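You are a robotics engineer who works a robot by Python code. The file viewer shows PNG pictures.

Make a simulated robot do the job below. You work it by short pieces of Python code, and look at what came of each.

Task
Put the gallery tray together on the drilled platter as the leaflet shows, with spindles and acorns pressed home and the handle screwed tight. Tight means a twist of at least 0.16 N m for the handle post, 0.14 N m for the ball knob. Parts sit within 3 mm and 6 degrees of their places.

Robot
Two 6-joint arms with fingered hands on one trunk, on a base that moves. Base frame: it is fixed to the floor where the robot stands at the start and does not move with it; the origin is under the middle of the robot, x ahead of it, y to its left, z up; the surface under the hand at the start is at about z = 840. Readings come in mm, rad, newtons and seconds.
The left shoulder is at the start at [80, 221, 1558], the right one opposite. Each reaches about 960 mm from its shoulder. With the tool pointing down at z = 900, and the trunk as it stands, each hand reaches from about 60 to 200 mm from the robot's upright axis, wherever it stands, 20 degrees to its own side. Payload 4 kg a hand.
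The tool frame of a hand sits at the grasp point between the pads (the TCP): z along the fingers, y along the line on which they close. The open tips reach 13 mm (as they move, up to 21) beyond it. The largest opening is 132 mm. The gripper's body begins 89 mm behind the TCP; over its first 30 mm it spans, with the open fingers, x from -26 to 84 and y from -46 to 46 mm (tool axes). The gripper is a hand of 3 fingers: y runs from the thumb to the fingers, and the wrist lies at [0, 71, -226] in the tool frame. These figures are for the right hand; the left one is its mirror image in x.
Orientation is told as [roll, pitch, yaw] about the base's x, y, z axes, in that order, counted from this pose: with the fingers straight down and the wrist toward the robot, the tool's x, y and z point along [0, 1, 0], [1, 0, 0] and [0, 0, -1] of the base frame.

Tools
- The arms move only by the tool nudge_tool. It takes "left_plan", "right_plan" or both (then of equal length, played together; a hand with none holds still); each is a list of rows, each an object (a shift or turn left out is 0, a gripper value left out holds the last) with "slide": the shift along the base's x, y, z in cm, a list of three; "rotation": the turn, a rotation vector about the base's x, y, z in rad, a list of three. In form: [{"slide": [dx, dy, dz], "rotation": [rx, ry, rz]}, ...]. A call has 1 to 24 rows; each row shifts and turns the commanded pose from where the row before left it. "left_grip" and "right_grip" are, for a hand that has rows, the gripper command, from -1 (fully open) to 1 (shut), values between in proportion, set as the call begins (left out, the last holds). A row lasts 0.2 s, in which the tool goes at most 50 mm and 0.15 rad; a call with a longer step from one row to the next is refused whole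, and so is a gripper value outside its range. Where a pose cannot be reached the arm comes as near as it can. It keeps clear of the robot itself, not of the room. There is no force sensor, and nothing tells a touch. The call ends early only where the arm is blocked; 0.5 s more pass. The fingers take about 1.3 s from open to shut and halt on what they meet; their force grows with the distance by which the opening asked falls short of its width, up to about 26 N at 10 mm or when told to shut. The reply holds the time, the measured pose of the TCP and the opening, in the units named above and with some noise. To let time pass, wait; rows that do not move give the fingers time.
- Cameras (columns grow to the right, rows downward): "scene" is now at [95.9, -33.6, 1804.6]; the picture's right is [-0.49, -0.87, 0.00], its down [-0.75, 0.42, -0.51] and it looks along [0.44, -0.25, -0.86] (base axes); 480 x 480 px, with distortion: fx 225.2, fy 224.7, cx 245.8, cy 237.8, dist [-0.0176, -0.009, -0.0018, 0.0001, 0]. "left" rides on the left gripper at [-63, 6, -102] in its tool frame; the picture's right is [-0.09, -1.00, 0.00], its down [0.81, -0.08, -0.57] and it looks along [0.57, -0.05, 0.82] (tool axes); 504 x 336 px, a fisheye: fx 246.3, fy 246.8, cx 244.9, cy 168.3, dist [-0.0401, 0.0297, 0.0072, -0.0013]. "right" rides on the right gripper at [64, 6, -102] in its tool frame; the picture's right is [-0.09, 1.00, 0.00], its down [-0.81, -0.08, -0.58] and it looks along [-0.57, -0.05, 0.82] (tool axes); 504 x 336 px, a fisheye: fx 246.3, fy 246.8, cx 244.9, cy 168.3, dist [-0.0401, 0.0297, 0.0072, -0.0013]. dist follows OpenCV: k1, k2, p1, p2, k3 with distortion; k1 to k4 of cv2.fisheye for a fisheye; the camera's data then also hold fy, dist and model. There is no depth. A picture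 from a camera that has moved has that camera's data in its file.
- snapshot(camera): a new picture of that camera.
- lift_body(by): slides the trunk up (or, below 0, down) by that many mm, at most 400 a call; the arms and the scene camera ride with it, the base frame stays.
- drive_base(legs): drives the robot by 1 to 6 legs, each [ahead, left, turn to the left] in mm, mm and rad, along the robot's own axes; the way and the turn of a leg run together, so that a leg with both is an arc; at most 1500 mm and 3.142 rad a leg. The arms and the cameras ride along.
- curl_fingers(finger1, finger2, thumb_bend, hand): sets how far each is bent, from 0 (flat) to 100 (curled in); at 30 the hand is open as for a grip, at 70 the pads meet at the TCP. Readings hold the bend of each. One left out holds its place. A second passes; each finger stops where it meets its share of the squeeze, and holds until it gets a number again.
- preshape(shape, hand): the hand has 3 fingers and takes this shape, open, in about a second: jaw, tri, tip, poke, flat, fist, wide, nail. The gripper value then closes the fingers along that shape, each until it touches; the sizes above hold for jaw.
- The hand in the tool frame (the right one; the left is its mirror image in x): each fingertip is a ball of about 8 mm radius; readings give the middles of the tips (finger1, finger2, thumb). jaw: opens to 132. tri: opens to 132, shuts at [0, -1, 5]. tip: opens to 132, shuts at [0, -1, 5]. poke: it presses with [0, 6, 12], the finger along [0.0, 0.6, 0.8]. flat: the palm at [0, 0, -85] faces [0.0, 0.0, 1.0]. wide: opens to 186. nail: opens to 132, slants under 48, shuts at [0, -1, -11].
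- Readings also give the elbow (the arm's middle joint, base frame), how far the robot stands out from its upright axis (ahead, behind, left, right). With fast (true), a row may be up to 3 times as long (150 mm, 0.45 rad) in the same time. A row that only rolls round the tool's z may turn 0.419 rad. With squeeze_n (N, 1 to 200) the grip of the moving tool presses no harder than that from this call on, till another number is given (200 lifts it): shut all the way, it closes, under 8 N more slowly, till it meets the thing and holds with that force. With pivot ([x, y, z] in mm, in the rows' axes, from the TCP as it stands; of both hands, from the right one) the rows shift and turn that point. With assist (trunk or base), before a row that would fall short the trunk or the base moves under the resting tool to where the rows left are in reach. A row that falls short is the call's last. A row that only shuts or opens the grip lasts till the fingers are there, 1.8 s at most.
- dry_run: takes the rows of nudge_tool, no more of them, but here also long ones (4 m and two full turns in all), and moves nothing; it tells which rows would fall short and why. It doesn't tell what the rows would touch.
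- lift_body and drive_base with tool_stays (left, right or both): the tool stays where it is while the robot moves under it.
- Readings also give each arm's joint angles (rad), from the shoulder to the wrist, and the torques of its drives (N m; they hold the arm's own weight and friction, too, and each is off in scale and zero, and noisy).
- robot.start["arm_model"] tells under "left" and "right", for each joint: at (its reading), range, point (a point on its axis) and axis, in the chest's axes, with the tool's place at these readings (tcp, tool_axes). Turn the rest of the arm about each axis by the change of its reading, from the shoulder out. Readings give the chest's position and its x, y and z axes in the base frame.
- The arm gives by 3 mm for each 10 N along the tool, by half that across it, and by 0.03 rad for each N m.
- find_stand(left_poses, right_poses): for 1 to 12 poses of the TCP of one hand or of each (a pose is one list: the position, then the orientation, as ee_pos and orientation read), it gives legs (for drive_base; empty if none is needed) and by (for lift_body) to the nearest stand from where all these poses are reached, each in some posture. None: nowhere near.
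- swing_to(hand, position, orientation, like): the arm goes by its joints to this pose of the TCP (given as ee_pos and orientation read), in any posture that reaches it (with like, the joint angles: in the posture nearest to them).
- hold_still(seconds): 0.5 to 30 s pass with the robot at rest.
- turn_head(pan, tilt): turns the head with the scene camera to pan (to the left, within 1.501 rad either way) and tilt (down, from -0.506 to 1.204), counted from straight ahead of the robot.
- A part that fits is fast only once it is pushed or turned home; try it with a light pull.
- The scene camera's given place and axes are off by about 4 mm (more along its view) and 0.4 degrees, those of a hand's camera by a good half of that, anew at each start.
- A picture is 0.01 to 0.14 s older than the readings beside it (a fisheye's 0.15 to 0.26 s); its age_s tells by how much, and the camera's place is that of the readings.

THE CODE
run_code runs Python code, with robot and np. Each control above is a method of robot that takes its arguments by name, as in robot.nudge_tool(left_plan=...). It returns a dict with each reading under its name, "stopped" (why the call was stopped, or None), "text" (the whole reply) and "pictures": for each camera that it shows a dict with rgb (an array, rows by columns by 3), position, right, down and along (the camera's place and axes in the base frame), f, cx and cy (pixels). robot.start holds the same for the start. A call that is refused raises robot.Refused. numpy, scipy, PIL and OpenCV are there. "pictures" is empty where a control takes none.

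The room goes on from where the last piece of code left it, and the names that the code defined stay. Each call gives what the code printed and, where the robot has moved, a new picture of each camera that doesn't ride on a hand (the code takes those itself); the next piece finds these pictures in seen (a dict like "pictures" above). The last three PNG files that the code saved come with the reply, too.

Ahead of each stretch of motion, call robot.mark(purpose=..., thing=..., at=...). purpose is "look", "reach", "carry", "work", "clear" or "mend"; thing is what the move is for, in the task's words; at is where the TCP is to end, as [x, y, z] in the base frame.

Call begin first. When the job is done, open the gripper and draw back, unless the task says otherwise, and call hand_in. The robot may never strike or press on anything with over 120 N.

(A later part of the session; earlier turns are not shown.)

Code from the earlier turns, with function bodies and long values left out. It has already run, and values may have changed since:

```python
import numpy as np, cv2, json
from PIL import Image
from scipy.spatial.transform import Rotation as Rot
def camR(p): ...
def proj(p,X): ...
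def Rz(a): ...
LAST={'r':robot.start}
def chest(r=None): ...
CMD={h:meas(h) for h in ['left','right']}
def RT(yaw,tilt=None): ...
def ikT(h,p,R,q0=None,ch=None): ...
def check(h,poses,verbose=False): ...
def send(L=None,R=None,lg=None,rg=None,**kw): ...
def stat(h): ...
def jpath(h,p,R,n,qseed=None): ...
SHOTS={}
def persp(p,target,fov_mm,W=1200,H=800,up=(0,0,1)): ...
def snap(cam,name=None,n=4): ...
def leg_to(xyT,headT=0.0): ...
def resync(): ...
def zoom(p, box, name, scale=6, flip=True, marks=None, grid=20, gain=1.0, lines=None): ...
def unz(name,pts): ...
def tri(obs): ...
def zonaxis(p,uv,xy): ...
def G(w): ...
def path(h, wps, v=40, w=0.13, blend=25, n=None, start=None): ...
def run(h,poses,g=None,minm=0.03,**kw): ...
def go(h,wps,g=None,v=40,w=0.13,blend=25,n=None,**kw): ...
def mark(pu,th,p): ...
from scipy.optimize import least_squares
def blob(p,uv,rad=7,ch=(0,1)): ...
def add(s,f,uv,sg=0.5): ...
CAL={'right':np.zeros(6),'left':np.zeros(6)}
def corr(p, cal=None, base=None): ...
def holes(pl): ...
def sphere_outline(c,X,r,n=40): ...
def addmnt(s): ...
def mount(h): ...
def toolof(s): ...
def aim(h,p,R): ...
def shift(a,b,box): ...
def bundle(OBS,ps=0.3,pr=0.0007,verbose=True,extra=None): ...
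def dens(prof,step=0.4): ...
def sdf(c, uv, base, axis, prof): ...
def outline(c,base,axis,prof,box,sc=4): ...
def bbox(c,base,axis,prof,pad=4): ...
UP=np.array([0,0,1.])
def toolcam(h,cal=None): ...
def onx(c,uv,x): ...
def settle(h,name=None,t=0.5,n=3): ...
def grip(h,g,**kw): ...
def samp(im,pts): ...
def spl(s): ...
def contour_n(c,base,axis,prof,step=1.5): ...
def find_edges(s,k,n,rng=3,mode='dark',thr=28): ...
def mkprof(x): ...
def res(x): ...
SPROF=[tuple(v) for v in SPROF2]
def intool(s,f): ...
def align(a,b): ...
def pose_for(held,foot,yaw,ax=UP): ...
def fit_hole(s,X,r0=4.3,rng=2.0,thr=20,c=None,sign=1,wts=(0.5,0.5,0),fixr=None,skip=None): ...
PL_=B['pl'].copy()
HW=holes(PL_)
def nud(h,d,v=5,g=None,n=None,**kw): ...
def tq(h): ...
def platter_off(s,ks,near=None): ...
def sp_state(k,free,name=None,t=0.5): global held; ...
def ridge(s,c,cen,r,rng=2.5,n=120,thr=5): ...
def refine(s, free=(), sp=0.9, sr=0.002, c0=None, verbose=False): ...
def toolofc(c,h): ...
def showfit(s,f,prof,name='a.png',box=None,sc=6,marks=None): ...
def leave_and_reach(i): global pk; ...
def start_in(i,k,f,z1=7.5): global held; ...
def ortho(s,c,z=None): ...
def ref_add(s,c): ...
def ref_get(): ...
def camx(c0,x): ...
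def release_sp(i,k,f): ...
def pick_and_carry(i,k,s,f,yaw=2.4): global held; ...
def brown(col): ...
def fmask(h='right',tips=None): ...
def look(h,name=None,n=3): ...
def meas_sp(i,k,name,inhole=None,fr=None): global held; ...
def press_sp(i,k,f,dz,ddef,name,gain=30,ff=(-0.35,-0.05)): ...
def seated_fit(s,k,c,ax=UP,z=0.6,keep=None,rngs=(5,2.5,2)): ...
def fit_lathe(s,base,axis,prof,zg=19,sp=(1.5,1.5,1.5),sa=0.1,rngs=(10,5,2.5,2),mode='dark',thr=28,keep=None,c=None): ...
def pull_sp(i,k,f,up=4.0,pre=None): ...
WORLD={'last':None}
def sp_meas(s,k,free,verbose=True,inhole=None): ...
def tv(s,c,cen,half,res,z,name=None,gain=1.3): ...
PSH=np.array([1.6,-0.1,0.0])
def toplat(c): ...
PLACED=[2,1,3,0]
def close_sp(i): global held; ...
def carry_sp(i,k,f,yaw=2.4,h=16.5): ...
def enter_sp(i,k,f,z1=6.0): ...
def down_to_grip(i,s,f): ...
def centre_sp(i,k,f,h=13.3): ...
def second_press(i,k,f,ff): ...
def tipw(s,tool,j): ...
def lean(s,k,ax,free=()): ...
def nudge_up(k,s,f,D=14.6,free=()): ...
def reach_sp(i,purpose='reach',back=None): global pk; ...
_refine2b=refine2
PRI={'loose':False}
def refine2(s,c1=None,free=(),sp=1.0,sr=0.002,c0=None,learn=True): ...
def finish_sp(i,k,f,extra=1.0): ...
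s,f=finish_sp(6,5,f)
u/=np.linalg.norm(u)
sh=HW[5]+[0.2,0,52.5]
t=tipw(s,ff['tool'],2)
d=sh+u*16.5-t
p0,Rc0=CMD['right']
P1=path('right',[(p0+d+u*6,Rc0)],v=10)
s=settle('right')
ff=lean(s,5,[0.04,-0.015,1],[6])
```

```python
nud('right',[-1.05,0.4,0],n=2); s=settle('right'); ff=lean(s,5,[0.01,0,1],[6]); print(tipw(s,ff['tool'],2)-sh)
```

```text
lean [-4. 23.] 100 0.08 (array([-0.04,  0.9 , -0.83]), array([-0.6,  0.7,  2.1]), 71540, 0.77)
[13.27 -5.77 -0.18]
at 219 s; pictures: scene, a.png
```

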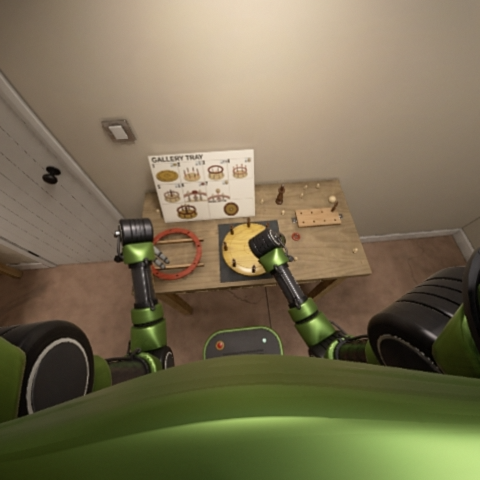

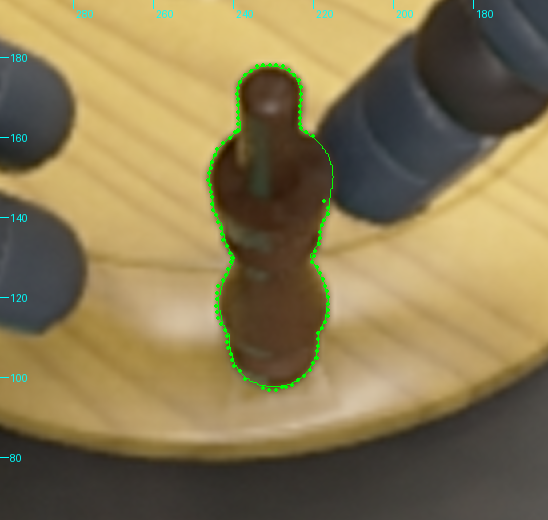

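```python
GOFF=np.array([0.6,3.0,22.6])
s,f=reach_sp(7,back=np.array([5,-3.5,3])); s,f=down_to_grip(7,s,f); s,f=close_sp(7)
s,f=carry_sp(7,6,f,2.3)
s,f=centre_sp(7,6,f)
zoom(s,(0,0,504,336),'c.png',3,grid=50,marks=proj(f['c'],HW))
```

```text
seen at [-1.44  0.91  0.71] [0. 2.] in tool [-2.7   2.46 41.92] fit 138 0.07 OFF [-3.2  -1.21 -2.78] [ 1. -0.  6.]
before closing [ 0.11  3.04 23.03] 170
held [-0.28  2.99 21.09] [-14.  96.] fit 123 0.06 w 10.7 [[11.8, 11.1, 4.8], [-12.3, 13.0, 4.9], [0.7, -10.3, 1.8]] [69.0, 67.0, 67.0]
foot-hole [ 0.44 -1.85 13.39] [ 0.44 -1.85 13.39] axis [ 7. -4.] | off [ 2.32 -2.62 -3.58] [4. 0. 3.] | held [-0.35  2.86 20.94] [-21.  94.] fit 124 0.05 | (array([ 1.13, -0.77, -0.24]), array([-0.8,  0.4,  2.8]), 46718, 0.82)
    [-0.52  9.17  7.29 -0.42  0.33 -0.01] [[12.0, 10.2, 3.6], [-12.3, 13.0, 4.9], [0.7, -10.3, 1.8]]
foot-hole [-0.02  0.37 15.02] [-0.02  0.37 15.02] axis [3. 1.] | off [ 2.1  -1.76 -1.82] [1. 2. 4.] | held [-0.41  2.87 20.98] [-19.  89.] fit 126 0.05 | (array([ 1.05, -0.66, -0.26]), array([-0.8, -0. ,  1.2]), 46960, 0.82)
    [-0.79  9.34  7.02 -0.46  0.34 -0.11] [[12.0, 10.2, 3.6], [-11.6, 12.3, 3.7], [0.1, -11.3, 2.6]]
at 233 s; pictures: scene, b.png, a.png, c.png
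```

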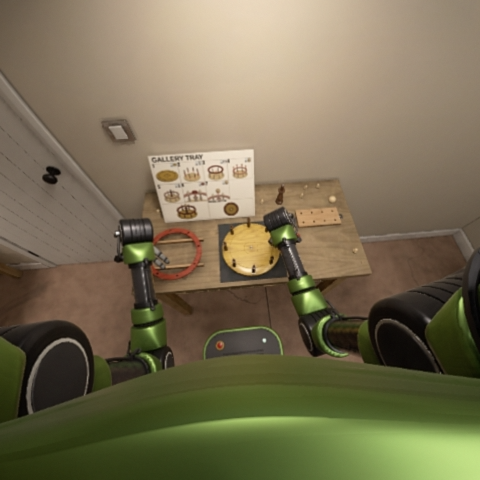

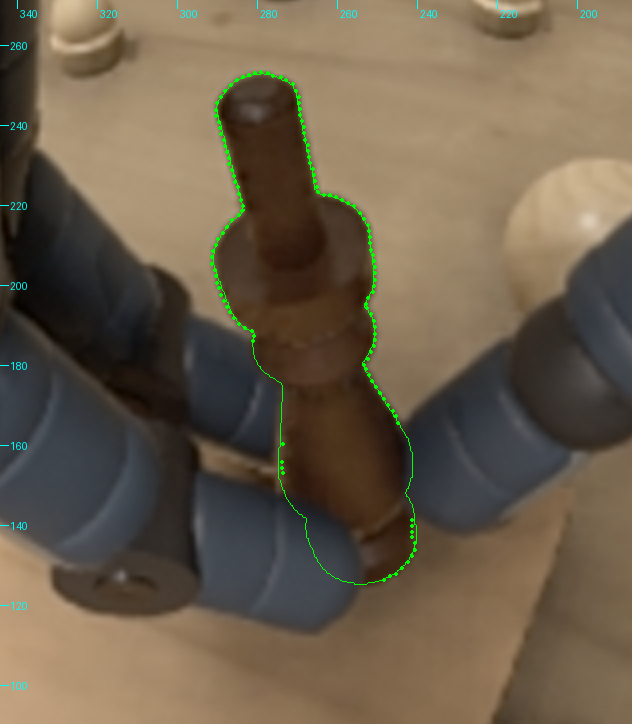

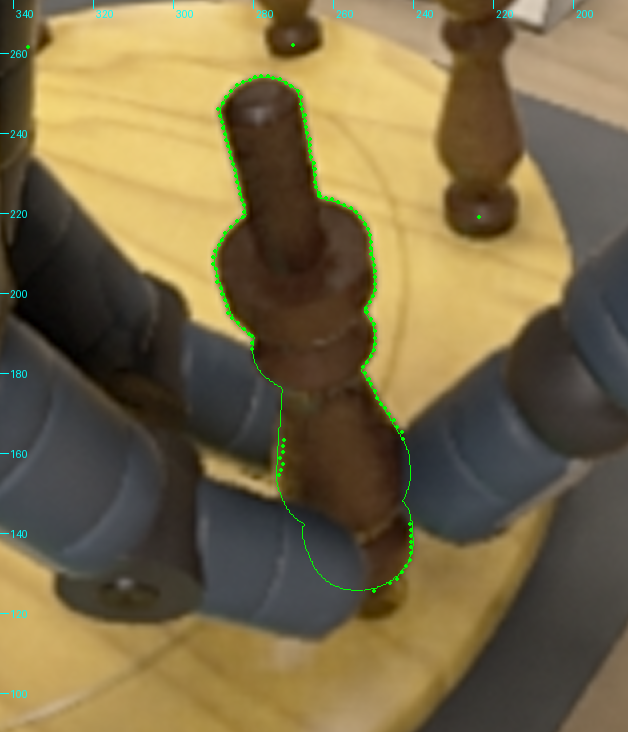

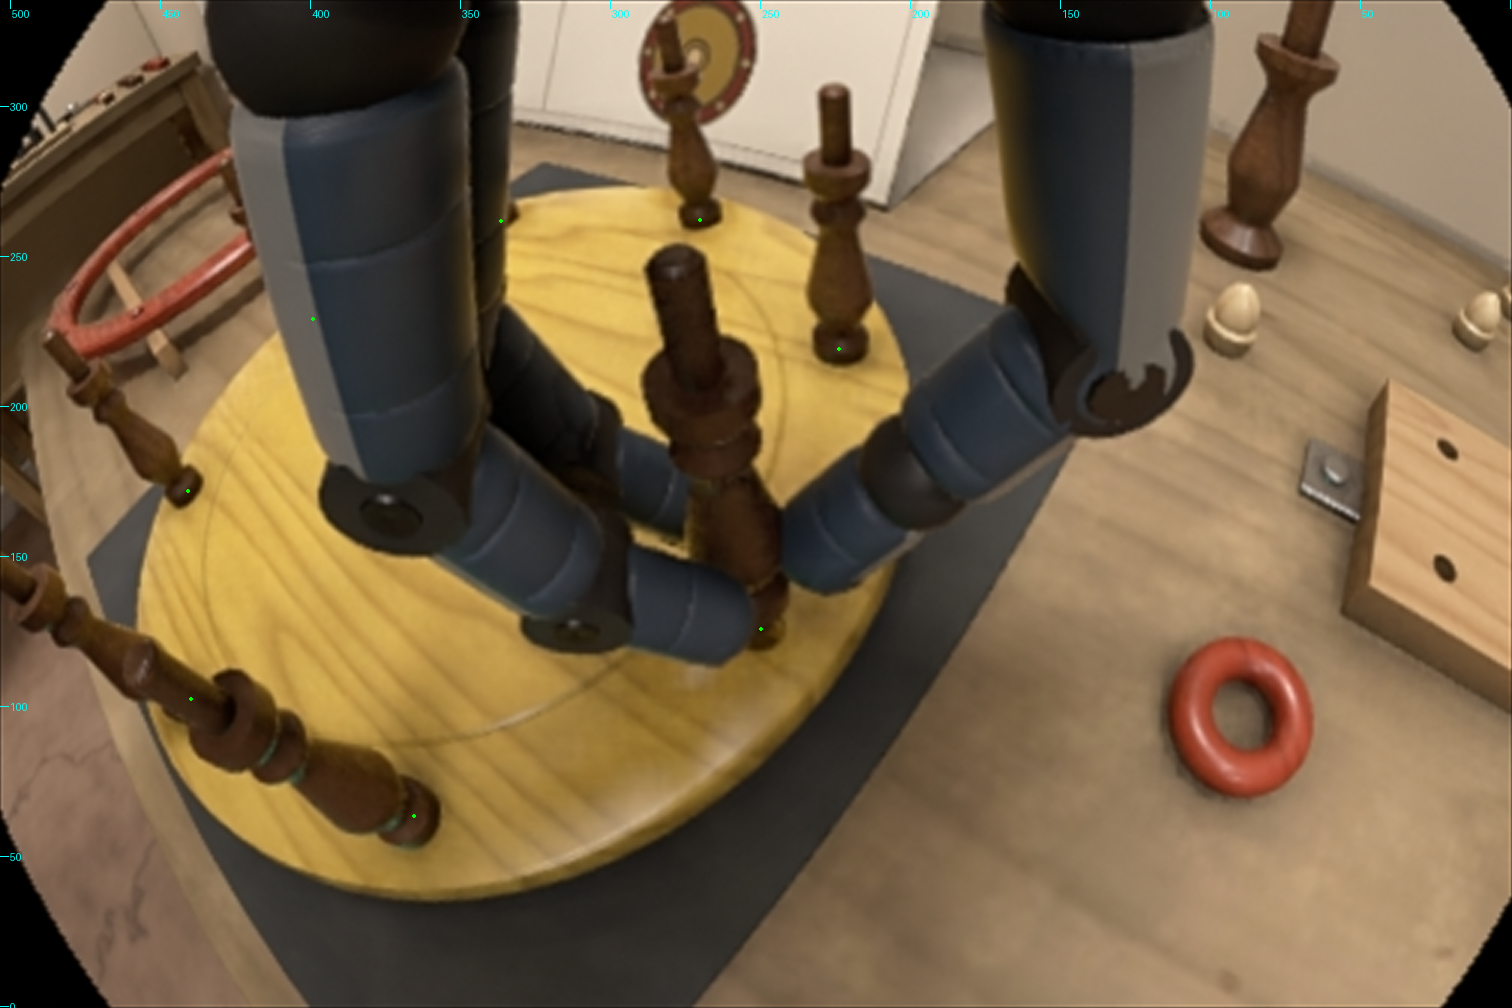

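```python
s,f=enter_sp(7,6,f)
assert f['d'][2]<9.8
s,f=press_sp(7,6,f,8.5,4,'pa',ff=(-0.3,0.0),gain=25)
assert f['d'][2]<7
s,f=second_press(7,6,f,(-0.25,-0.05))
```

```text
foot-hole [0.51 0.19 8.47] [0.51 0.19 8.47] axis [72. 12.] | off [ 3.11 -1.44  0.14] [1. 1. 4.] | held [ 0.23  3.01 20.47] [-78.  51.] fit 135 0.05 | (array([ 0.37,  0.23, -0.4 ]), array([-0.2,  1.2,  2.1]), 48430, 0.81)
    [-1.31  9.43  5.31  0.01  0.59  0.19] [[11.2, 8.4, 2.9], [-11.6, 12.3, 3.7], [0.3, -11.0, 2.8]]
foot-hole [0.38 0.09 5.07] [ 0.24 -0.02  5.04] axis [32.  8.] | off [ 4.91 -1.33  4.2 ] [ 0. -3.  4.] | held [-0.54  2.47 19.38] [-48.  71.] fit 128 0.06 | (array([ 0.94,  0.53, -0.58]), array([-0.3, -0.3,  0.6]), 49037, 0.81)
    [-1.01  3.8   1.9   0.59 -0.33 -0.04] [[12.1, 7.5, 3.1], [-11.6, 12.3, 3.7], [0.3, -11.0, 2.8]]
dz 8.750522317294054
foot-hole [0.14 0.17 0.5 ] [0.15 0.25 0.44] axis [ 3. 25.] | off [ 6.72 -1.89  6.52] [ 3. -9.  4.] | held [-0.94  3.51 17.6 ] [-44. 101.] fit 131 0.05 | (array([ 0.23,  0.25, -0.83]), array([-1.3,  1.3,  1.1]), 49633, 0.81)
    [-2.18  1.23  0.29  1.54 -0.51  0.1 ] [[11.7, 5.6, 1.7], [-11.7, 13.3, 4.3], [-0.7, -8.6, 0.7]]
at 238 s; pictures: scene, a.png
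```

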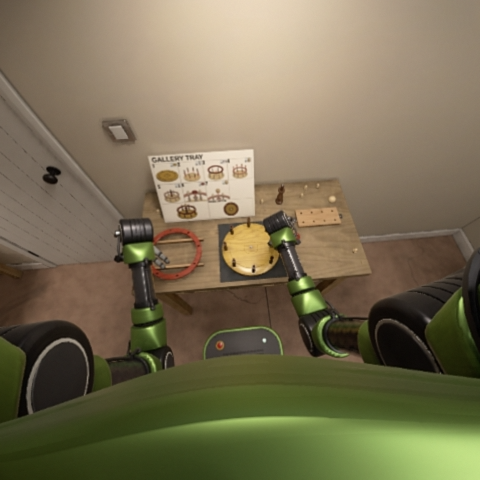

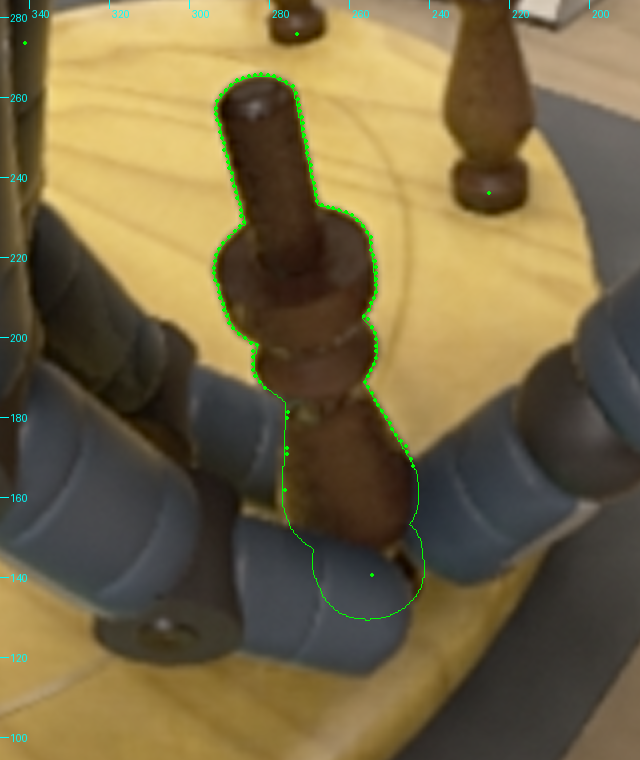

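```python
f['axis']=f['axis']+[0.01,0.02,0]
s,f=finish_sp(7,6,f,extra=0.5)
for j in (5,7,0,3,4):
    p2=seated_fit(s,j,f['c'])
    if p2: print(j,(p2['axis'][:2]*1000).round(0),p2['inl'],round(p2['med'],2))
```

```text
foot-hole [0.23 0.06 1.54] [ 0.05 -0.3   1.33] axis [ 3. 25.] | off [ 2.89 -1.52 -3.3 ] [7. 3. 2.] | held [-1.06  3.94 18.38] [-38. 113.] fit 128 0.06 | (array([-0.58, -0.8 , -2.45]), array([ 5.3,  2.6, -1.4]), 49736, 0.81)
    [-0.72 11.3   8.12 -0.83  0.34  0.  ] [[11.9, 7.0, 2.4], [-11.2, 14.3, 4.5], [-0.7, -8.6, 0.7]]
foot-hole [0.22 0.06 0.65] [ 0.09 -0.08  0.95] axis [15. 27.] | off [ 2.78 -1.32 -0.53] [1. 3. 3.] | held [-1.06  3.71 19.48] [-44. 102.] fit 184 0.06 | (array([-0.2 , -1.02, -1.16]), array([-1.2,  0.3, -1.7]), 46862, 0.83)
seated [15. 28.] 0.05 [ 2.83 -0.27  1.57] 30.3
5 [-15.  31.] 160 0.08
7 [21. -6.] 146 0.09
0 [10. 17.] 60 0.12
3 [-4. 14.] 80 0.08
4 [-183.  392.] 38 0.08
at 243 s; pictures: scene, a.png
```

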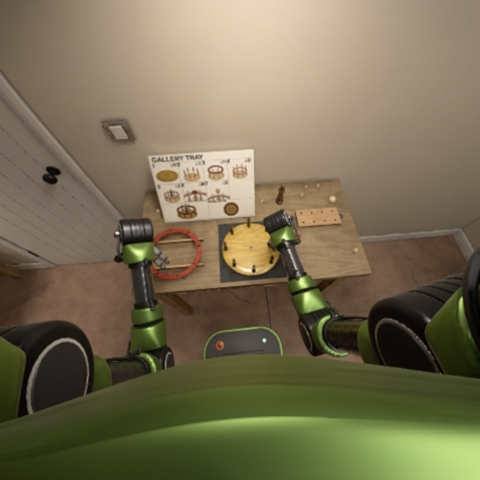

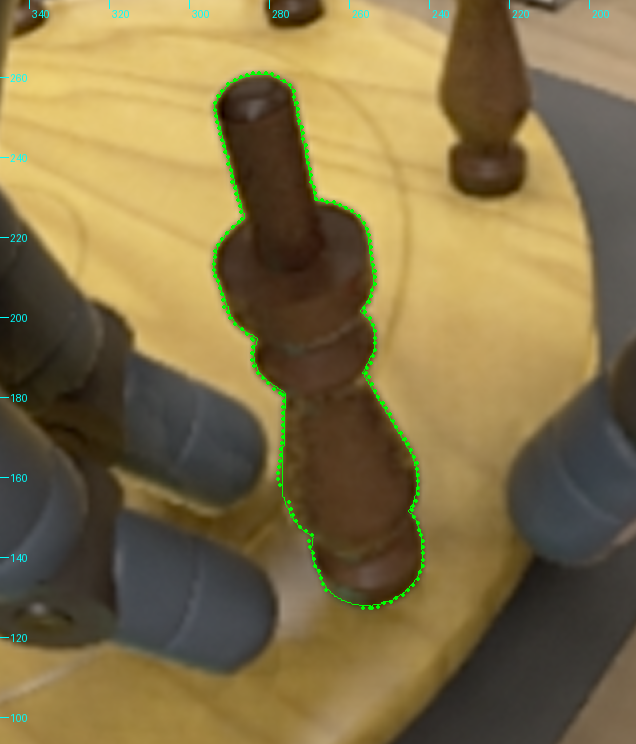

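```python
cp,cR=chest(); print(cp)
def ringpt(cen,a,r=108): return np.array([cen[0]+r*np.cos(a),cen[1]+r*np.sin(a)])
RC=np.array([583.6,377.0]); PCW=PL_[:2]-PSH[:2]
ql=np.array([0,0.2,0,1.6,0.6,-1.6,-2.0])
ql=np.array(LAST['r']['left_joint angles'])
for cz in (1500,1540,1570):
    ch=(np.array([cp[0],cp[1],cz]),cR); print('chest',cz)
    for nm,cen,al,ins,zs in [('pick in',RC,78.4,1,(868,960)),('place in',PCW,67.5,1,(925,965)),('place in',PCW,22.5,1,(925,965)),('pick out',RC,-101.6,0,(868,960)),('place out',PCW,-112.5,0,(925,965)),('place out',PCW,-157.5,0,(925,965))]:
        a=np.radians(al); yaw=a-np.pi if ins else a; o=[]
        for z in zs:
            q,e,mg=ikT('left',[*ringpt(cen,a),z],RT(yaw),ql,ch); o.append(round(mg,2) if e<1e-3 else None)
        print('  ',nm,al,ringpt(cen,a),o,q)
```

```text
[  85.83  122.59 1500.9 ]
chest 1500
   pick in 78.4 [605.32 482.79] [np.float64(0.68), np.float64(0.46)] [ 0.15  0.16  0.    1.66 -0.65 -1.54 -2.01]
   place in 67.5 [623.22 150.88] [np.float64(0.29), np.float64(0.2)] [-0.55  0.36  0.    1.41 -0.71 -1.81 -1.59]
   place in 22.5 [681.67  92.43] [np.float64(0.8), np.float64(0.7)] [-0.56  0.44  0.    1.28 -0.57 -1.31 -2.17]
   pick out -101.6 [561.88 271.21] [np.float64(0.34), np.float64(0.14)] [-0.36  0.1   0.    1.74 -0.73 -1.87 -1.64]
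   place out -112.5 [540.56 -48.68] [np.float64(0.17), np.float64(0.06)] [-0.92  0.58  0.    1.06 -0.64 -1.95 -1.2 ]
   place out -157.5 [482.11   9.77] [np.float64(0.47), np.float64(0.38)] [-0.96  0.18  0.    1.65 -0.68 -1.63 -1.91]
chest 1540
   pick in 78.4 [605.32 482.79] [np.float64(0.77), np.float64(0.55)] [ 0.15  0.15  0.    1.56 -0.65 -1.45 -1.94]
   place in 67.5 [623.22 150.88] [np.float64(0.38), np.float64(0.29)] [-0.55  0.35  0.    1.3  -0.7  -1.72 -1.51]
   place in 22.5 [681.67  92.43] [np.float64(0.9), np.float64(0.8)] [-0.56  0.44  0.    1.16 -0.59 -1.21 -2.1 ]
   pick out -101.6 [561.88 271.21] [np.float64(0.43), np.float64(0.22)] [-0.36  0.09  0.    1.64 -0.71 -1.78 -1.56]
   place out -112.5 [540.56 -48.68] [np.float64(0.29), np.float64(0.17)] [-0.92  0.59  0.    0.91 -0.62 -1.84 -1.12]
   place out -157.5 [482.11   9.77] [np.float64(0.56), np.float64(0.47)] [-0.96  0.17  0.    1.55 -0.68 -1.54 -1.84]
chest 1570
   pick in 78.4 [605.32 482.79] [np.float64(0.85), np.float64(0.62)] [ 0.15  0.15  0.    1.47 -0.66 -1.38 -1.88]
   place in 67.5 [623.22 150.88] [np.float64(0.46), np.float64(0.36)] [-0.55  0.36  0.    1.2  -0.69 -1.65 -1.45]
   place in 22.5 [681.67  92.43] [np.float64(0.84), np.float64(0.88)] [-0.56  0.45  0.    1.06 -0.61 -1.13 -2.04]
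   pick out -101.6 [561.88 271.21] [np.float64(0.51), np.float64(0.29)] [-0.36  0.09  0.    1.55 -0.7  -1.72 -1.5 ]
   place out -112.5 [540.56 -48.68] [np.float64(0.41), np.float64(0.26)] [-0.92  0.63  0.    0.77 -0.6  -1.75 -1.05]
   place out -157.5 [482.11   9.77] [np.float64(0.63), np.float64(0.53)] [-0.96  0.17  0.    1.46 -0.68 -1.47 -1.79]
at 243 s; pictures: none, as the robot has not moved
```

```python
def both(L,R,lg=None,rg=None,minm=0.03,**kw):
    n=max(len(L),len(R)); L=L+[L[-1]]*(n-len(L)); R=R+[R[-1]]*(n-len(R))
    for h,ps_ in (('left',L),('right',R)):
        mg,e,q=check(h,ps_); assert mg>minm and e<2e-3,('unreachable',h,mg,e,q)
    for i in range(0,n,24):
        r=send(L=L[i:i+24],R=R[i:i+24],lg=lg,rg=rg,**kw)
        if r['stopped']: break
    return r
p0,Rc0=CMD['right']
VIEW=(np.array([520,-85,990.]),RT(2.65))
PR=path('right',[([p0[0],p0[1],985],Rc0),VIEW],v=30,blend=14)
print(check('right',PR),len(PR))
YL=np.radians(78.4)-np.pi; gl=np.r_[ringpt(RC,np.radians(78.4)),905]
PLf=path('left',[([gl[0],gl[1],940],RT(YL)),(gl,RT(YL))],v=30,blend=14); print(check('left',PLf),len(PLf))
k=next(i for i,(p,R) in enumerate(PR) if p[2]>955)+1; print(k)
n=max(len(PR),len(PLf)); PR=PR+[PR[-1]]*(n-len(PR)); PLf=PLf+[PLf[-1]]*(n-len(PLf))
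mark('clear','spindle',PR[k-1][0]); both(PLf[:k],PR[:k],lg=G(46))
mark('reach','ring',gl); both(PLf[k:],PR[k:],rg=-1)
sl=settle('left','ring0',1.0,6); sr=look('right','view0',6); stat('left'); stat('right')
zoom(sl,(0,0,504,336),'a.png',3,grid=50,gain=1.3); zoom(sr,(0,0,504,336),'b.png',3,grid=50,gain=1.1)
```

```text
(np.float64(0.429), np.float64(0.0001), array([-0.14, -0.19,  0.  ,  2.14, -0.41, -1.37, -2.53])) 9
(np.float64(0.492), np.float64(0.0), array([ 0.15,  0.15,  0.  ,  1.51, -0.65, -1.42, -1.91])) 8
4
left t 246.7 pos [605.36 485.96 905.8 ] err [0.05 3.17 0.8 ] [ 4.  5. -7.] w 46.0 q [ 0.15  0.14  0.    1.53 -0.66 -1.42 -1.92] chest 1500.9
right t 246.7 pos [522.   -86.53 989.8 ] err [ 2.   -1.53 -0.2 ] [ 2.  4. -1.] w 131.4 q [-0.13 -0.2   0.    2.15 -0.4  -1.38 -2.54] chest 1500.9
at 247 s; pictures: scene, a.png, b.png
```

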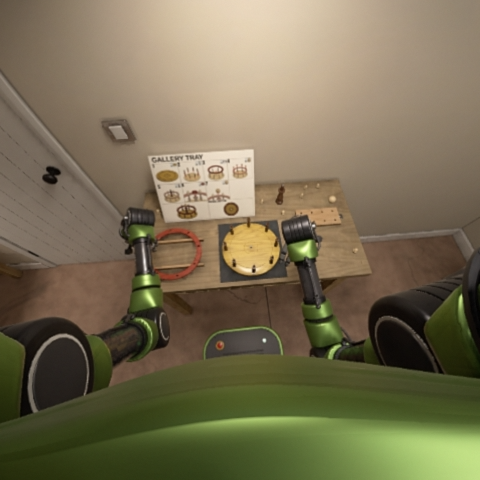

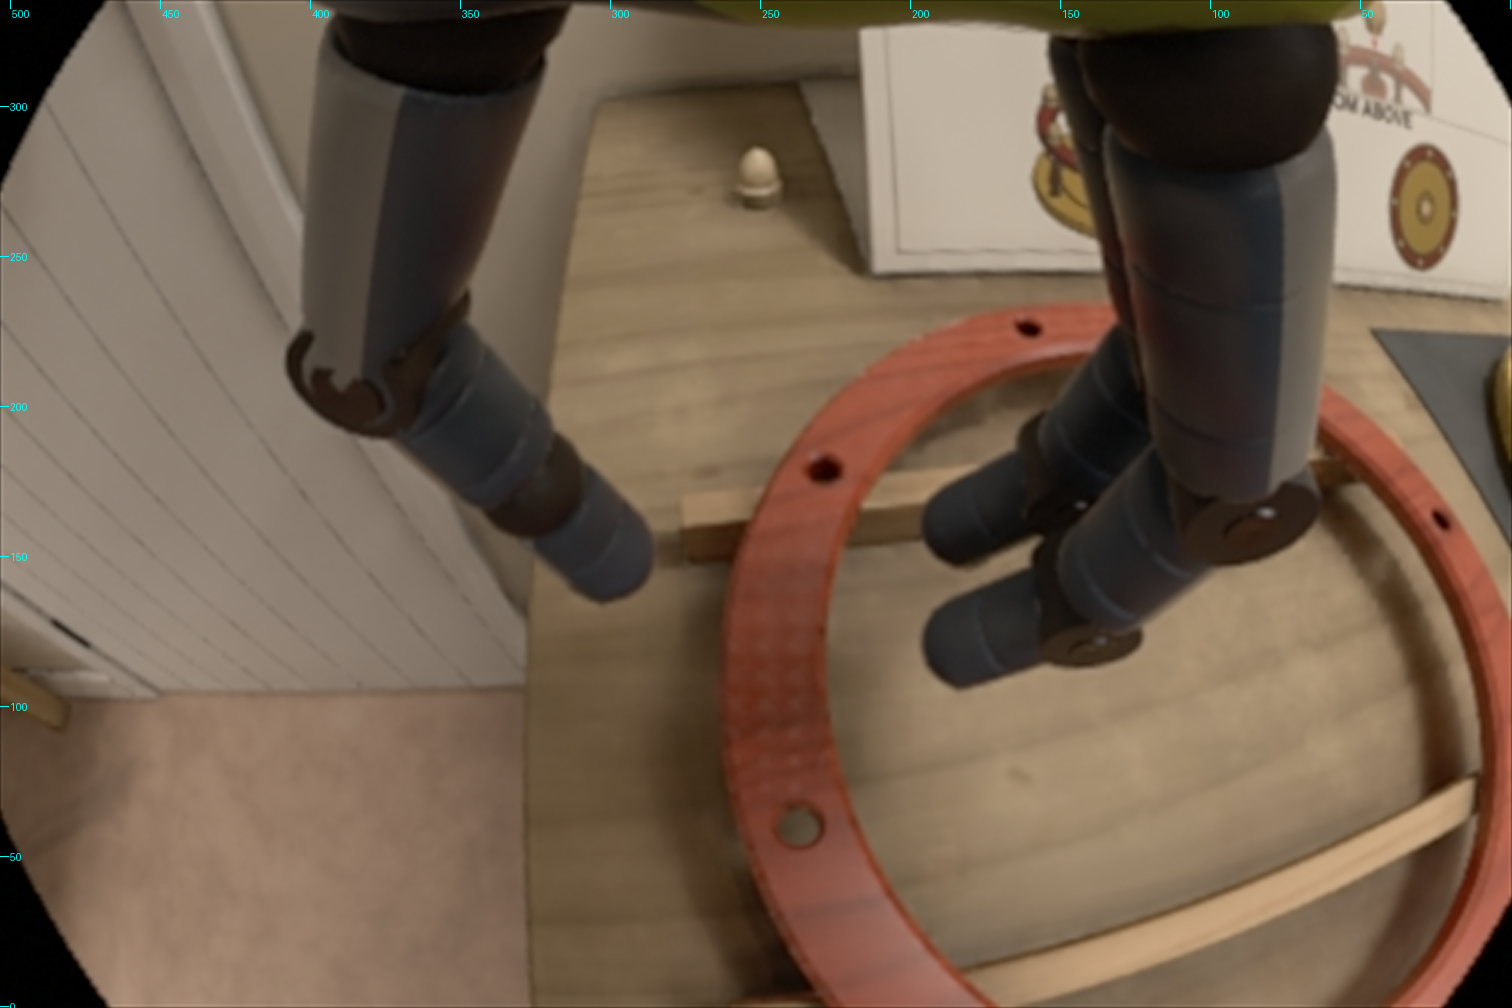

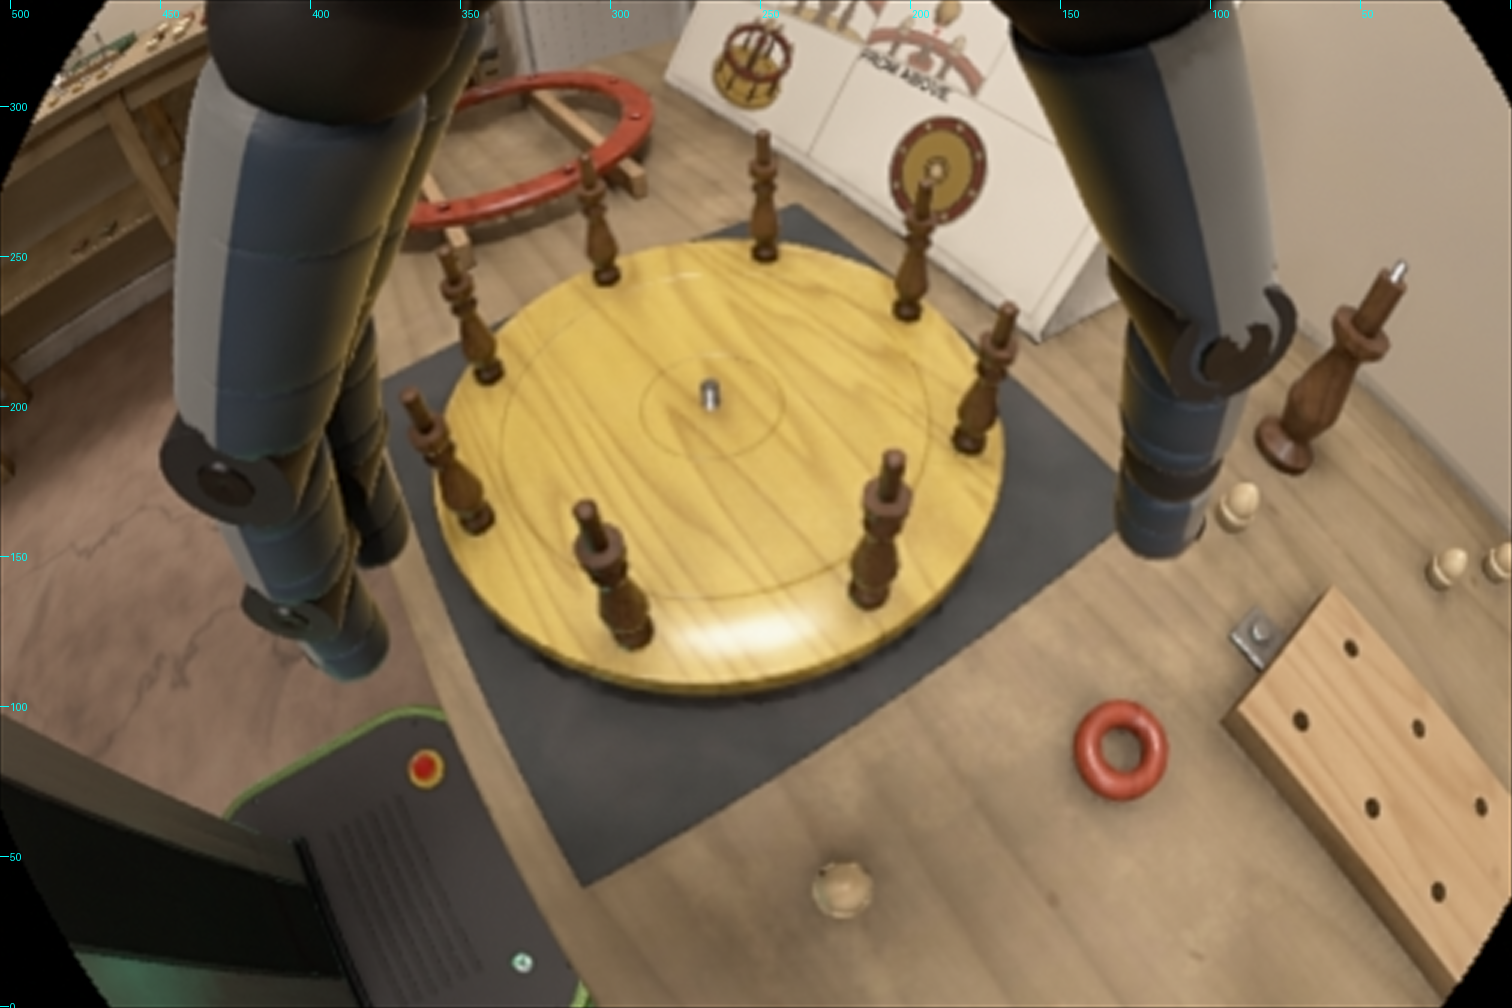

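```python
def rholes(rp): 
    a=rp[3]+np.arange(8)*np.pi/4; return np.c_[rp[0]+108*np.cos(a),rp[1]+108*np.sin(a),np.full(8,rp[2])]
RP0=np.array([583.6,377,867.6,np.radians(10.9)]); ROBS=[]
for nm in ['l2','l3','ring0','c0','hov1','hov2','view0']:
    sh=SHOTS[nm]; c=corr(sh)
    for k,X in enumerate(rholes(RP0)):
        uv=proj(c,X)[0]
        if not(8<uv[0]<496 and 8<uv[1]<328): continue
        h=fit_hole(sh,X,4.6,rng=4.5,c=c,wts=(1,0,0),thr=25)
        if h and h['n']>=26 and h['med']<0.35 and 3.6<h['r']<5.6:
            h=fit_hole(sh,h['X'],4.6,rng=2,c=c,wts=(1,0,0),thr=25); ROBS.append((nm,k,h['uv'])); print(nm,k,(h['X']-X)[:2],round(h['r'],2),h['n'],round(h['med'],2))
rs=sorted(set(o[0] for o in ROBS))
def res(x,det=False):
    cal=x[:6]; Hh=rholes(x[6:10]); ds=x[10:].reshape(-1,6); r=[]
    for nm,k,uv in ROBS:
        sh=SHOTS[nm]; c=corr(sh,(cal if sh['cam']=='left' else CAL['right'])+ds[rs.index(nm)]); r.append(proj(c,Hh[k])[0]-uv)
    if det: return np.array(r)
    return np.r_[np.ravel(r)/0.3,cal[:3]/2,cal[3:]/0.004,(ds/([0.7]*3+[0.0015]*3)).ravel()]
so=least_squares(res,np.r_[np.zeros(6),RP0,np.zeros(6*len(rs))],x_scale='jac',loss='soft_l1'); sd=np.sqrt(np.diag(np.linalg.inv(so.jac.T@so.jac)))
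print(so.x[:3],so.x[3:6]*1000,sd[:3],sd[3:6]*1000,so.x[6:9],np.degrees(so.x[9]),sd[6:9],np.abs(res(so.x,True)).max())
ims=[]
for cal in [np.zeros(6),so.x[:6]]:
    tc=toolcam('left',cal); t=sl['tips']; tt=[[np.sign(t[0][0])*12,t[0][1],5],[np.sign(t[1][0])*12,t[1][1],5],[0,t[2][1],4]]
    ims.append(np.array(zoom(sl,(150,95,340,190),None,7,lines=[sphere_outline(tc,np.array(v,float),8) for v in tt],gain=1.5)))
Image.fromarray(np.vstack(ims)).save('a.png'); print(t)
c=refine2(sr); print(c['info'])
for j in range(8):
    p2=seated_fit(sr,j,c,rngs=(3,2,1.5))
    if p2: print(j,(p2['axis'][:2]*1000).round(0),p2['inl'],round(p2['med'],2),(p2['sd'][3:5]*1000).round(0))
```

```text
l2 0 [-0.03  0.93] 3.92 29 0.15
l2 1 [-0.35  0.99] 4.32 25 0.1
l2 2 [0.5  0.12] 4.04 36 0.09
l2 3 [0.95 0.66] 4.55 36 0.1
l2 4 [0.95 0.5 ] 4.27 36 0.1
l2 5 [0.94 0.8 ] 3.97 36 0.1
l2 6 [0.42 1.25] 4.31 26 0.02
l3 1 [-0.12  0.22] 3.65 36 0.09
l3 2 [-0.22 -0.18] 4.1 36 0.1
l3 3 [ 0.22 -0.02] 4.83 36 0.18
l3 4 [ 0.34 -0.57] 4.52 36 0.01
l3 5 [ 0.42 -0.38] 3.92 36 0.14
ring0 0 [0.35 0.31] 3.66 36 0.1
ring0 1 [ 0.61 -0.02] 3.89 36 0.18
ring0 6 [ 1.02 -0.08] 3.68 36 0.23
c0 5 [4.09 1.72] 3.69 27 0.19
c0 7 [3.2 1.6] 4.17 29 0.13
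hov1 5 [3.91 2.82] 3.85 36 0.17
hov1 6 [3.29 2.77] 4.01 36 0.2
[2.84 0.76 0.76] [-0.99  2.56  1.29] [1.07 1.07 0.83] [2.82 2.67 2.78] [586.98 379.96 866.96] 10.990104964944134 [0.64 0.82 0.69] 0.34332417396589676
[[-12.3  30.3   5.4]
 [ 12.4  29.9   5.8]
 [ -0.3 -31.4   4. ]]
(array([ 0.19,  0.68, -0.05]), array([ 0.6,  0.2, -0.8]), 95497, 0.8, array([0.43, 0.4 , 0.48]))
0 [14. 13.] 43 0.17 [5. 5.]
1 [ 6. 15.] 37 0.23 [4. 5.]
2 [-3. 15.] 38 0.18 [3. 8.]
3 [-5.  5.] 52 0.17 [2. 5.]
4 [-20.  19.] 48 0.22 [3. 6.]
5 [-10.  20.] 70 0.14 [2. 3.]
6 [14. 25.] 71 0.11 [2. 2.]
7 [ 12. -12.] 51 0.16 [4. 2.]
at 247 s; pictures: a.png
```

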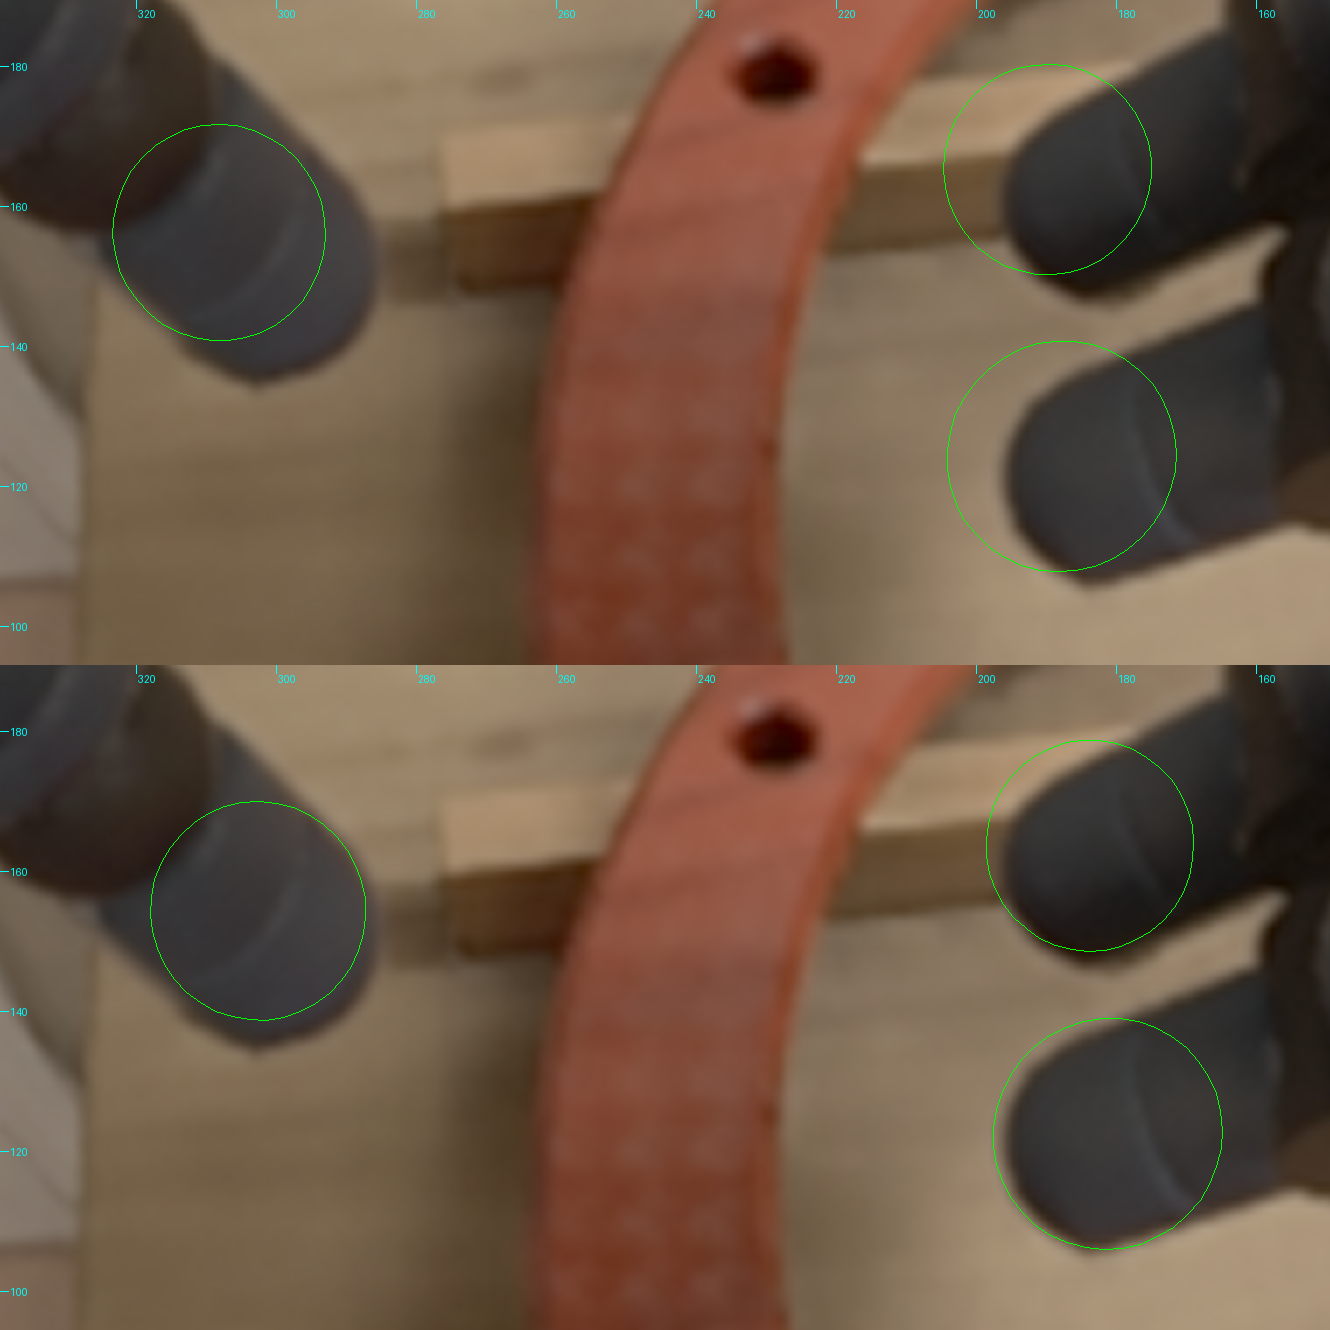

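```python
CAL['left']=so.x[:6].copy(); RP0=so.x[6:10].copy()
def inframe(c,t,Rm):
    q=dict(c); M=Rm.T@camR(c); q.update(position=Rm.T@(c['position']-t),right=M[:,0],down=M[:,1],along=M[:,2]); return q
RD=np.array([97,119,8.5,1.2])  # inner, outer radius, thickness, edge break
HR=rholes([0,0,-0.3,0])
def ring_sil(cr,ang,side,RD):
    ri,ro,th,a=RD; r=ro if side>0 else ri; D=np.c_[np.cos(ang),np.sin(ang),np.zeros(len(ang))]
    cand=[(r-side*a,0),(r,-a),(r,-th+a),(r-side*a,-th)]
    U=np.array([proj(cr,D*rr+[0,0,z]) for rr,z in cand]); Tn=proj(cr,D*r+np.c_[-D[:,1],D[:,0],D[:,2]]+[0,0,-a])-U[1]
    n=np.c_[-Tn[:,1],Tn[:,0]]; n/=np.linalg.norm(n,axis=1)[:,None]; o=proj(cr,D*(r+side)+[0,0,-a])-U[1]; n*=np.sign((n*o).sum(1))[:,None]
    j=np.argmax((U*n[None]).sum(2),0); return U[j,np.arange(len(ang))],n
def red(col): return col[...,0]-col[...,1]
def ring_edges(s,cr,rng,RD):
    ang=np.arange(144)*2*np.pi/144; out=[]; t=np.arange(-rng-3.5,rng+3.51,0.25); im=spl(s)
    for side in (1,-1):
        k,n=ring_sil(cr,ang,side,RD); ok=(k[:,0]>5)&(k[:,0]<498)&(k[:,1]>5)&(k[:,1]<330)&(np.hypot(k[:,0]-245,k[:,1]-168)<262)
        pr=samp(im,k[:,None,:]+t[None,:,None]*n[:,None,:]); Y=-red(pr)/(pr[...,0]+pr[...,1]+30); g=Y[:,6:]-Y[:,:-6]; tt=t[3:-3]; A_=[];E=[]
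        for i in np.nonzero(ok)[0]:
            gi=np.where(np.abs(tt)<=rng,g[i]*np.exp(-tt**2/(2*(1.5*rng)**2)),-1); j=int(np.argmax(gi))
            if abs(tt[j])>=rng-0.01 or gi[j]<=0: continue
            J=j+3; ins,ou=pr[i,J-10],pr[i,J+10]
            if Y[i,J+10]-Y[i,J-10]<0.09 or -Y[i,J-10]<0.2 or ins[0]<70 or ou[0]<ou[2]*1.0+2 and ou.mean()<45: continue
            a,b,c_=g[i,j-1:j+2]; den=a-2*b+c_; o=np.clip(0.5*(a-c_)/den,-1,1) if den<0 else 0
            A_.append(ang[i]); E.append(k[i]+n[i]*(tt[j]+0.25*o))
        out.append((side,np.array(A_),np.array(E).reshape(-1,2)))
    return out
def fit_ring(views,t0,R0_,rngs=(8,4,2),sp=8,sr=0.06,freeD=False,holes_=True):
    x=np.zeros(10+len(views))
    def un(x): return t0+x[:3],Rot.from_rotvec(x[3:6]).as_matrix()@R0_,RD+x[6:10]
    for rg in rngs:
        t,Rm,D=un(x); dat=[]
        for s,c in views:
            cr=inframe(c,t,Rm); Hh=[]
            if holes_ and rg<=4:
                for k in range(8):
                    uv=proj(cr,HR[k])[0]
                    if not(8<uv[0]<496 and 8<uv[1]<328): continue
                    h=fit_hole(s,HR[k],4.2,rng=2.0 if rg<3 else 3,c=cr,wts=(1,0,0),thr=22)
                    if h and h['n']>=28 and h['med']<0.3 and 3.3<h['r']<5.4: Hh.append((k,h['uv']))
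            dat.append((ring_edges(s,cr,rg,D),Hh))
        def res(x,det=False):
            t,Rm,D=un(x); r=[]; rh=[]
            for i,((s,c),(E,Hh)) in enumerate(zip(views,dat)):
                cr=inframe(c,t,Rm)
                for side,an,e in E:
                    if len(an): k,n=ring_sil(cr,an,side,D); r.append(((e-k)*n).sum(1)-x[10+i])
                for k,uv in Hh: rh.append(proj(cr,HR[k])[0]-uv)
            r=np.concatenate(r); rh=np.ravel(rh)
            if det: return r,rh
            fs=0.45*max(1,rg/2); rob=lambda u:np.sign(u)*np.sqrt(np.log1p(u*u))
            return np.r_[rob(r/fs)*0.6,rob(rh/0.6)*2,x[:3]/sp,x[3:6]/sr,x[6:10]/(np.array([2,2,2,0.7]) if freeD else 0.01),x[10:]/0.4]
        so=least_squares(res,x,x_scale=np.r_[1,1,1,.01,.01,.01,np.ones(4+len(views))*0.5]); x=so.x
    t,Rm,D=un(x); r,rh=res(x,True)
    return dict(t=t,R=Rm,D=D,n=len(r),med=np.median(np.abs(r)),rh=rh,dat=dat,bias=x[10:],sd=np.sqrt(np.diag(np.linalg.inv(so.jac.T@so.jac)))[:6]*[1,1,1,1e3,1e3,1e3])
def showring(s,c,fr,i,name,box=(0,0,504,336),sc=3,extra=None):
    cr=inframe(c,fr['t'],fr['R']); ang=np.linspace(0,2*np.pi,200); L=[ring_sil(cr,ang,sd_,fr['D'])[0] for sd_ in (1,-1)]
    a=np.linspace(0,2*np.pi,20); L2=[proj(cr,h+4.6*np.c_[np.cos(a),np.sin(a),0*a]) for h in HR]
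    mk=np.vstack([e for _,_,e in fr['dat'][i][0]]+([extra] if extra is not None else []))
    return zoom(s,box,name,sc,lines=L2,marks=mk,gain=1.3,grid=50)
views=[(SHOTS[n_],corr(SHOTS[n_])) for n_ in ['ring0','l3','hov1','hov2','c0']]
fr=fit_ring(views,np.r_[RP0[:2],867.5],Rz(RP0[3]),rngs=(4,2.5,2),freeD=True); print(fr['t'],Rot.from_matrix(fr['R']).as_rotvec()*1000,fr['D'],fr['n'],fr['med'],fr['bias'],fr['sd'])
showring(*views[0],fr,0,'a.png'); showring(*views[2],fr,2,'b.png',(350,100,504,290),6)
```

```text
[586.87 379.91 867.23] [ -5.44   0.4  191.8 ] [ 96.82 119.11   7.76   1.66] 799 0.3775953980760427 [-0.58  0.09  0.24  0.3  -0.07] [0.09 0.06 0.15 1.13 1.15 1.06]
at 247 s; pictures: a.png, b.png
```

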